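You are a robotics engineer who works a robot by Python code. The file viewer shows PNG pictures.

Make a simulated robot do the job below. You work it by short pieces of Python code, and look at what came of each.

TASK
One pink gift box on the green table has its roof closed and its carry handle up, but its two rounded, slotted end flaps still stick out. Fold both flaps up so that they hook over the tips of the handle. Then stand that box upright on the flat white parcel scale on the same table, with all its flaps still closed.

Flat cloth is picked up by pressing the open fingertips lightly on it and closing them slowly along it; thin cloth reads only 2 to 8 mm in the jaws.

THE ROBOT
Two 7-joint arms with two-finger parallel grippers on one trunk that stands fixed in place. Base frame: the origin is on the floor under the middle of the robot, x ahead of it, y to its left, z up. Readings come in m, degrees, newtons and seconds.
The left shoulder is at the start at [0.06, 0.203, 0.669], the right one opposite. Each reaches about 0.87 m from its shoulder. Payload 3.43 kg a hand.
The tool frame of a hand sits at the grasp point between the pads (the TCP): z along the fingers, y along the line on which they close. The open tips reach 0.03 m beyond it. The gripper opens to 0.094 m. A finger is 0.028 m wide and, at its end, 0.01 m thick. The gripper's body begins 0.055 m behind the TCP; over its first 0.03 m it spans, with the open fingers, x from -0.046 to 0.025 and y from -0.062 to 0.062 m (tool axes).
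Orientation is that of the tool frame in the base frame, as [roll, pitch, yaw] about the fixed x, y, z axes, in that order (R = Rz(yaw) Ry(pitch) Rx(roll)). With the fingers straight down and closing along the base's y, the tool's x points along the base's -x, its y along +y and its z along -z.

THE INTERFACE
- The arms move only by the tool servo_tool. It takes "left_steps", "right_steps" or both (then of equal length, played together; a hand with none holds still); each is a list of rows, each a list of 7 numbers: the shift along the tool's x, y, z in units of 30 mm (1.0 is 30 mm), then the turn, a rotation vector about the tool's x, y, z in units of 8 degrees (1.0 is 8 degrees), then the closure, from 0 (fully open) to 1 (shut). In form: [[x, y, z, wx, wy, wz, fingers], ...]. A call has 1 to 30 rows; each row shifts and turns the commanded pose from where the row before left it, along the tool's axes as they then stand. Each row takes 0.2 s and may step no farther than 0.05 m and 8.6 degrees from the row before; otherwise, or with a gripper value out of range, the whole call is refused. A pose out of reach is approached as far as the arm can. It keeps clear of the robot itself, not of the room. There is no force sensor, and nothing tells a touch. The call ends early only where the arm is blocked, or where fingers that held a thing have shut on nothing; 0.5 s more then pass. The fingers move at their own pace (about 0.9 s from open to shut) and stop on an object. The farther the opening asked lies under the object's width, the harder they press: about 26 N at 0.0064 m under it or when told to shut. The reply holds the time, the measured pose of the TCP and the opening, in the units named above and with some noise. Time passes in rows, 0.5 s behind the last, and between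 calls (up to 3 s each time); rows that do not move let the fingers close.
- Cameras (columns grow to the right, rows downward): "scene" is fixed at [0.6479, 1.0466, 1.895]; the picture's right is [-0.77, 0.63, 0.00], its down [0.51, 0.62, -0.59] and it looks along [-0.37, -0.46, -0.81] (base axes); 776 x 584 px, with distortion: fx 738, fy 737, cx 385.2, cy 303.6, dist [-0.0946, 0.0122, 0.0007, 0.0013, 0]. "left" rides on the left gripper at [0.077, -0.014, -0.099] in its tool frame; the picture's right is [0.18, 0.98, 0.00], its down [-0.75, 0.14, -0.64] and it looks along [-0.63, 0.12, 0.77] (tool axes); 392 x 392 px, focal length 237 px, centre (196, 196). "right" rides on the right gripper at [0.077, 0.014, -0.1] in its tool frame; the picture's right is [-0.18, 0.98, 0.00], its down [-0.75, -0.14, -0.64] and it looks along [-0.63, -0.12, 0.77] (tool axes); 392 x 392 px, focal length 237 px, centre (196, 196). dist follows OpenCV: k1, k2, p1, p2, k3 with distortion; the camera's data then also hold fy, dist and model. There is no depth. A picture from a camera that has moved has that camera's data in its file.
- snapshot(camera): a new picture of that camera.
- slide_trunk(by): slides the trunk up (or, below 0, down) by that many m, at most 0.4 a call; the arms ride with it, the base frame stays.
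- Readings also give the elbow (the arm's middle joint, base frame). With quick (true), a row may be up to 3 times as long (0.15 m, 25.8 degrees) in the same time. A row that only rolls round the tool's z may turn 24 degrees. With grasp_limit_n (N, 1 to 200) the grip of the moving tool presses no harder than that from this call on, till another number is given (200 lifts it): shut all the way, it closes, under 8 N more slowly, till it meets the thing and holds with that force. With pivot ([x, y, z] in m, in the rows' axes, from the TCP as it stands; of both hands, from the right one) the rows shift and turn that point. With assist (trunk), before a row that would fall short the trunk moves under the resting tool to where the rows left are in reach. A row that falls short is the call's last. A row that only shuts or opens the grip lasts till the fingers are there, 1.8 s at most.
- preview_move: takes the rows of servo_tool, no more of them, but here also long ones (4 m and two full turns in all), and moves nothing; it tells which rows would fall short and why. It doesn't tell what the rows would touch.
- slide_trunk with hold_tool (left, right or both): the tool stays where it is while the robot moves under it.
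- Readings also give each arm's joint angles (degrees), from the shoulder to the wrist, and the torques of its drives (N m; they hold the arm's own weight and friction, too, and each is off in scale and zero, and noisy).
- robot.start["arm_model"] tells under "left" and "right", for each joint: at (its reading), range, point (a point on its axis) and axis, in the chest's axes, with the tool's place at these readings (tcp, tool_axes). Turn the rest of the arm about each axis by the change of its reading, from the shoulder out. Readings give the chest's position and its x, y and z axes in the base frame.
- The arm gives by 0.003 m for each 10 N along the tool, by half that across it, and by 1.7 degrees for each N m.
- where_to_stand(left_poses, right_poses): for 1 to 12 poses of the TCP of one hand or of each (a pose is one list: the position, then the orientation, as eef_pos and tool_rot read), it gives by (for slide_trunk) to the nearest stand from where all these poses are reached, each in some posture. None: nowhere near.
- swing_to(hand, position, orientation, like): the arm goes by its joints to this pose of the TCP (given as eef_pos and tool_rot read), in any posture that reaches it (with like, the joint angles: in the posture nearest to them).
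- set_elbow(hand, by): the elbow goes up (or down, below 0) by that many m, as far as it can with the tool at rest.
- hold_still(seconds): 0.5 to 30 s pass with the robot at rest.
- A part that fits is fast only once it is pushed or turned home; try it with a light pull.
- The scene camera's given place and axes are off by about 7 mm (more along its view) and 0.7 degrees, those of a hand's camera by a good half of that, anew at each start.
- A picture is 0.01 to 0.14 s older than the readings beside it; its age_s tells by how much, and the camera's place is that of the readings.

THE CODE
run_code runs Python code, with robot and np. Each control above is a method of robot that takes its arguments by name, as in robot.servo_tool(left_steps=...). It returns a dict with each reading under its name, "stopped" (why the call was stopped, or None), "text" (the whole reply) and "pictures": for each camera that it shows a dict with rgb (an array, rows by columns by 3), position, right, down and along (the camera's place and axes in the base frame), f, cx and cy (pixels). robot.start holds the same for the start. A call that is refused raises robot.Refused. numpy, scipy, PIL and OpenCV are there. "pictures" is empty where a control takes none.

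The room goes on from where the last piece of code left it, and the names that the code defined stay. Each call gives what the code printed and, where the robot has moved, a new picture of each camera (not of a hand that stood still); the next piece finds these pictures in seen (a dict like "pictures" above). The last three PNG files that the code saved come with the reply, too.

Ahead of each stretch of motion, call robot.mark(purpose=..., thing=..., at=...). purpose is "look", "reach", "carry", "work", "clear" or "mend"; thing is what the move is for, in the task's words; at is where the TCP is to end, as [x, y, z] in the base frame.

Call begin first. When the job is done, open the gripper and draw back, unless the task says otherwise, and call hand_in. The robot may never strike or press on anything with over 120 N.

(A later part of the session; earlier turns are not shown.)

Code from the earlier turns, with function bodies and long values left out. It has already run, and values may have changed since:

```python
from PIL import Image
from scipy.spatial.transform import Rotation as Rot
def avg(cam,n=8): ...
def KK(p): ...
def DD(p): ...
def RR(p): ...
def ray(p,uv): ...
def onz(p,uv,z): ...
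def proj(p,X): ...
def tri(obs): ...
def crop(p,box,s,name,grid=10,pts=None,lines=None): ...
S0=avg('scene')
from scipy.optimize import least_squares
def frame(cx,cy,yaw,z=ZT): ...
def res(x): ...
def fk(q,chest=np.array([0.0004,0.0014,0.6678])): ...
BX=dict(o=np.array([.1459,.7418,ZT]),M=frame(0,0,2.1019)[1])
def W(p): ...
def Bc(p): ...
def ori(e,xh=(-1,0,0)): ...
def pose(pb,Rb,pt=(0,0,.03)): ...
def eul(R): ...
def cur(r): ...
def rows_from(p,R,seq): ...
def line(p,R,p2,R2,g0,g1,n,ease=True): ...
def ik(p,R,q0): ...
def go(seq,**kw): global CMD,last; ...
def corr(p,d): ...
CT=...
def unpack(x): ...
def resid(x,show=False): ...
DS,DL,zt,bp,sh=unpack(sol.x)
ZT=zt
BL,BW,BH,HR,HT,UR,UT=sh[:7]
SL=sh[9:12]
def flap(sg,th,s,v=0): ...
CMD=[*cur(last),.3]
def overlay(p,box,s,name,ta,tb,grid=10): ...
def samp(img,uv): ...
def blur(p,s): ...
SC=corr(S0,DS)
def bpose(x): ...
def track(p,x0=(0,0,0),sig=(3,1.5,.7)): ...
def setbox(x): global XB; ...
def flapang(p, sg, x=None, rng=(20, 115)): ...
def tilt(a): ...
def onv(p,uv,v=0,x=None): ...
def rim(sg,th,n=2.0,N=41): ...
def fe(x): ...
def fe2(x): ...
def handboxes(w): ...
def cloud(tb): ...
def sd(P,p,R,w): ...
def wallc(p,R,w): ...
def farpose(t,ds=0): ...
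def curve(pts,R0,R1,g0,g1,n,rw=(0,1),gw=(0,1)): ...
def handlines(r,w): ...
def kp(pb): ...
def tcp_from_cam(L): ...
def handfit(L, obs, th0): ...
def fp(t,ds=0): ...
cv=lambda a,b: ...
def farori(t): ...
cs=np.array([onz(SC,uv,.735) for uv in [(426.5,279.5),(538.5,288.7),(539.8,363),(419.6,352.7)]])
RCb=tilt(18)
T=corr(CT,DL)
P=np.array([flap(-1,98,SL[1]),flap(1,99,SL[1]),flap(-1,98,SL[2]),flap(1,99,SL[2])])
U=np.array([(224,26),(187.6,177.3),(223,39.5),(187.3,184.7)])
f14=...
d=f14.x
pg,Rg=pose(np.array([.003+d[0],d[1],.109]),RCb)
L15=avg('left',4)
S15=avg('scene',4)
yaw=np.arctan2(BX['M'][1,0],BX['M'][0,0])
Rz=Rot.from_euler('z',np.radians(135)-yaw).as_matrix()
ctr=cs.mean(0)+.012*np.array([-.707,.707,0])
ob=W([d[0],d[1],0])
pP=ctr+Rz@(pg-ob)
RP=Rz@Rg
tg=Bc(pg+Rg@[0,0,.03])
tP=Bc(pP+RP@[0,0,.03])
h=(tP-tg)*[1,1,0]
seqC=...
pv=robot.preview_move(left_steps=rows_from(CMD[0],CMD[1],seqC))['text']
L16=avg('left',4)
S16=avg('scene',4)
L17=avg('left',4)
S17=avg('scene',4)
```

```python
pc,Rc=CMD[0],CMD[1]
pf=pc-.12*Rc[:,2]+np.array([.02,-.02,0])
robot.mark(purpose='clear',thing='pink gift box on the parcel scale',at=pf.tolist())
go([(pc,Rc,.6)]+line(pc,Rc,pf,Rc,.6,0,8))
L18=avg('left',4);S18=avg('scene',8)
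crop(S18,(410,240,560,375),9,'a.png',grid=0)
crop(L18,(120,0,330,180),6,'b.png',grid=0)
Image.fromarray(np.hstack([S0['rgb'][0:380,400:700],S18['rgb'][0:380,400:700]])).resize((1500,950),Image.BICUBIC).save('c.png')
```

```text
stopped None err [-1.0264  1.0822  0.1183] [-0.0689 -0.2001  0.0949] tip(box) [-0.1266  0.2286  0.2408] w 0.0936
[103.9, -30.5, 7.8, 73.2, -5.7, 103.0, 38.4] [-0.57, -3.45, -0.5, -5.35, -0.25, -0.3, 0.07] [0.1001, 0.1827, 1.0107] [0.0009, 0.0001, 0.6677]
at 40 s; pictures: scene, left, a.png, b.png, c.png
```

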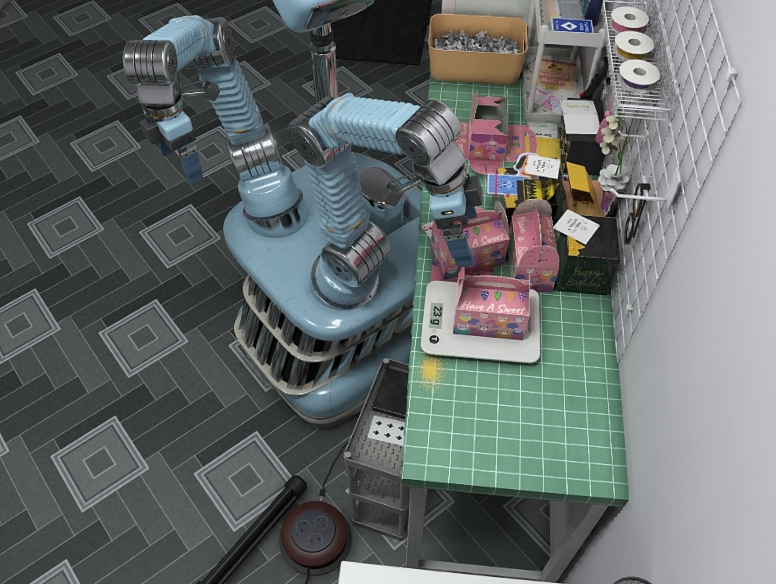

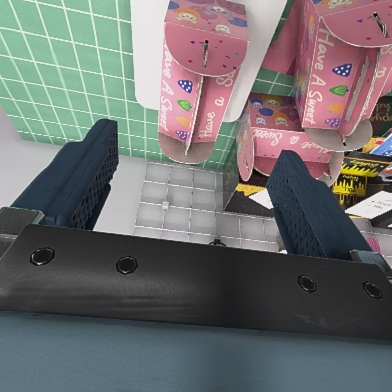

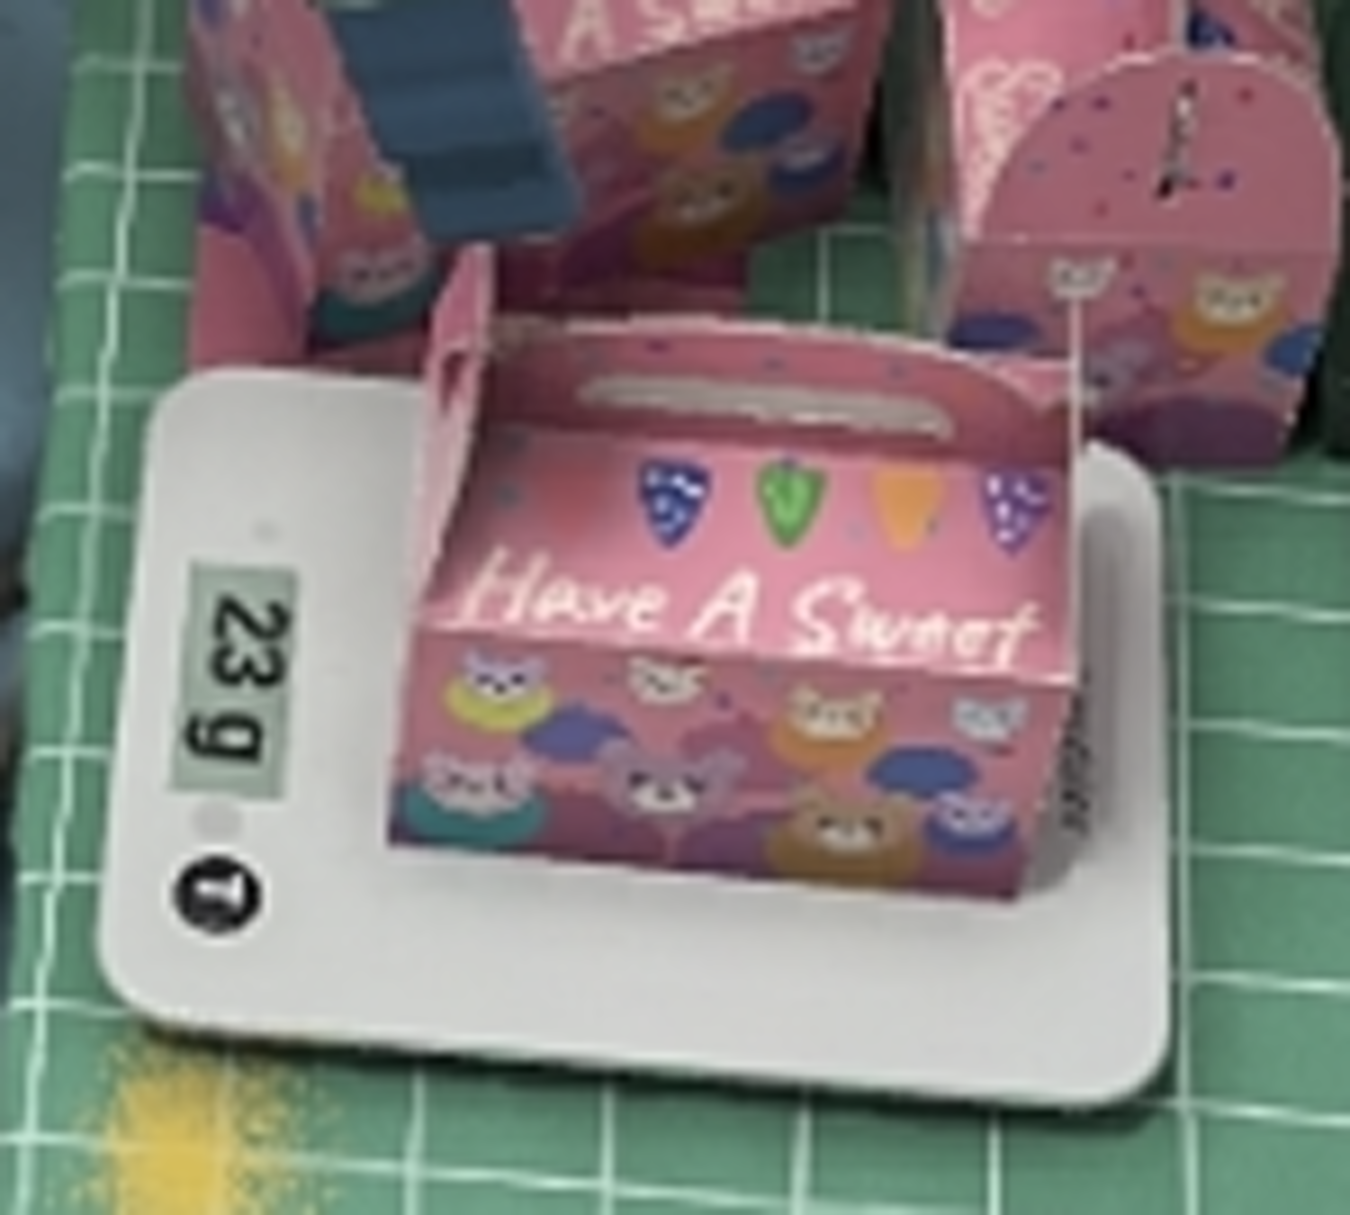

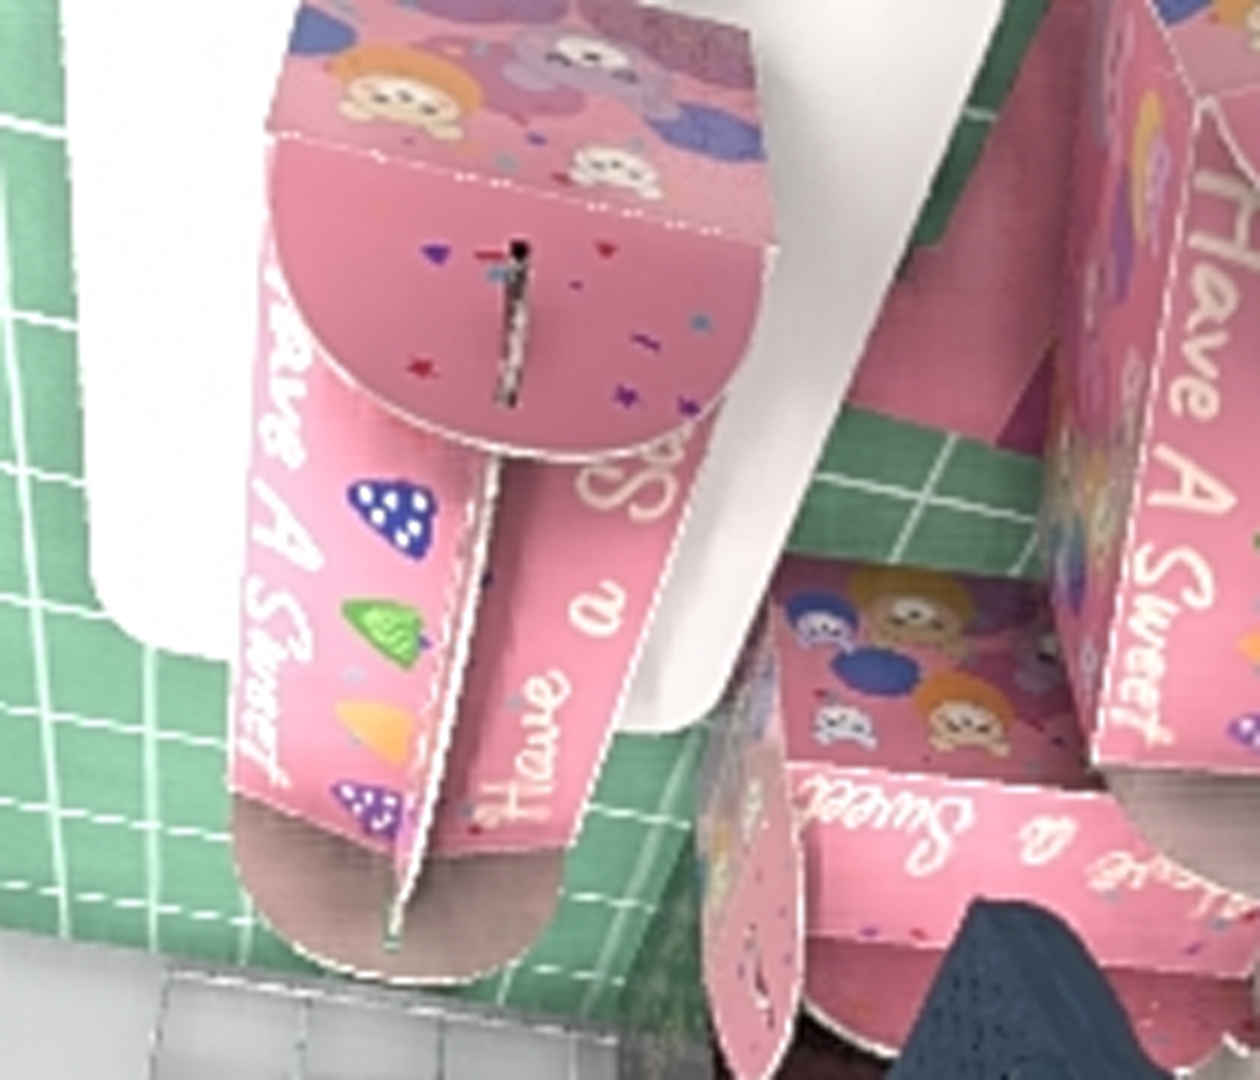

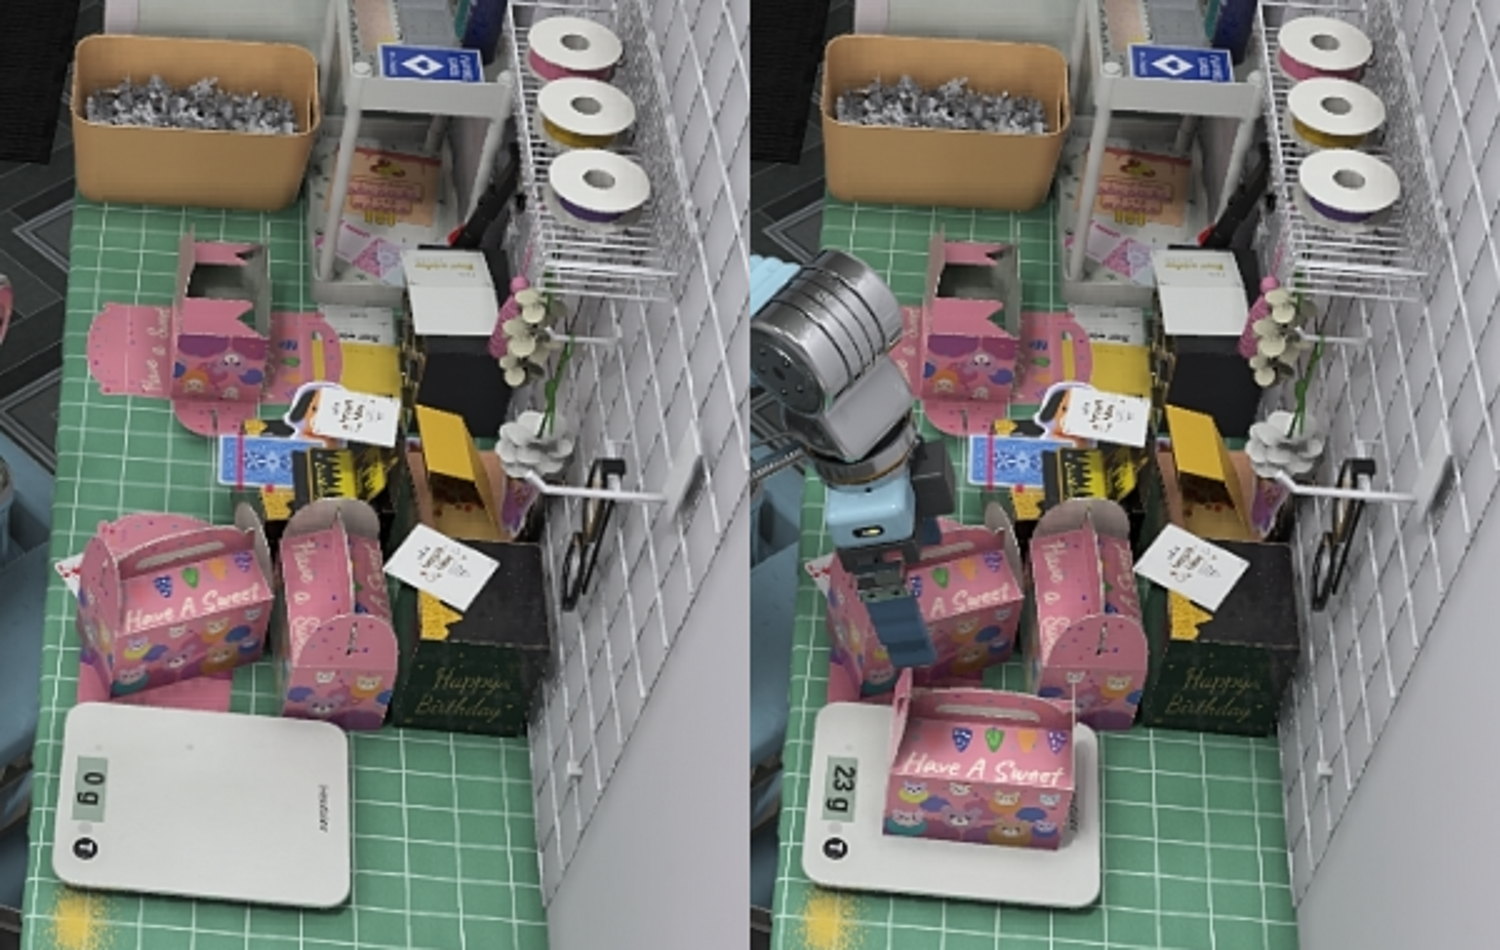

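```python
cs9=lambda a,b:((a-4)/9+410,(b-4)/9+240)
P=np.array([(-BL/2,-BW/2,0),(BL/2,-BW/2,0),(-BL/2,-BW/2,BH),(BL/2,-BW/2,BH)]);U=[cs9(388,845),cs9(1018,900),cs9(414,622),cs9(1078,682)]
def ff(x):
    o,M=frame(*x,ZT+.018);return (proj(SC,P@M.T+o)-U).ravel()
f=least_squares(ff,[0,.54,2.35]);print(f.x,f.fun);o,M=frame(*f.x,ZT+.018)
Sf=avg('scene',6)
crop(Sf,(445,260,540,345),14,'a.png',grid=0,pts=np.vstack([proj(SC,rim(sg,t,2.15,15)@M.T+o) for sg in(-1,1) for t in (90,98)]))
```

```text
[-0.0019  0.5426  2.3505] [ 0.0648 -0.041  -0.1225  0.1272  0.2889  0.0644 -0.2337 -0.1241]
at 40 s; pictures: a.png
```

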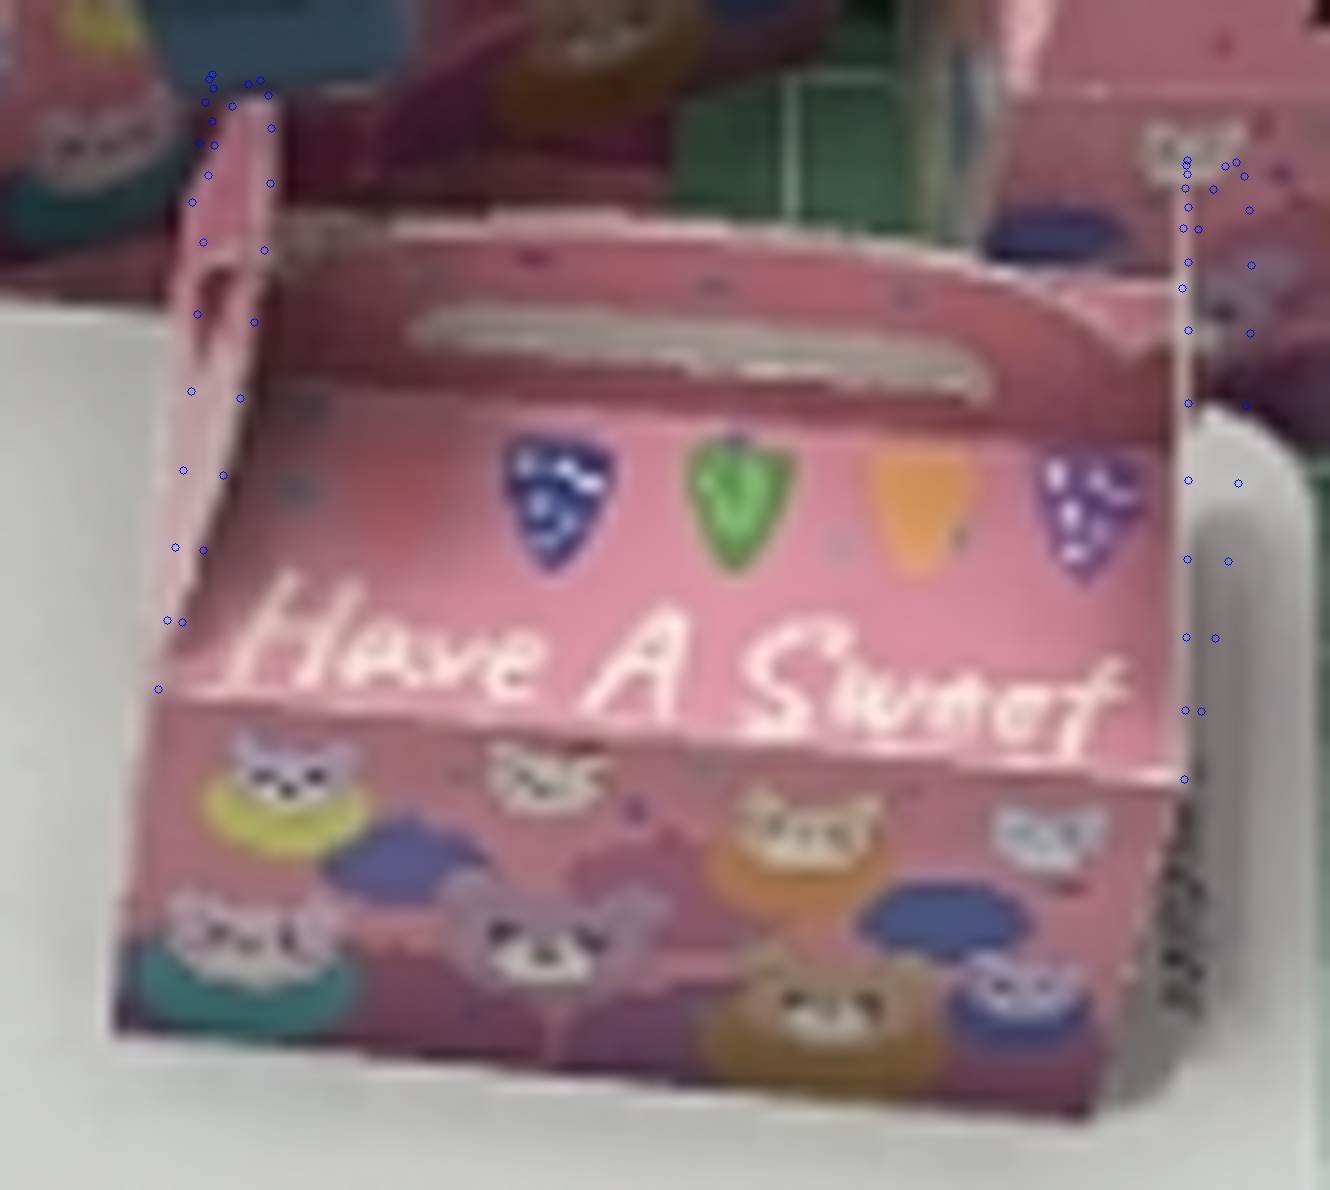

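Request:
hand_in()

```text
Handed in.
```

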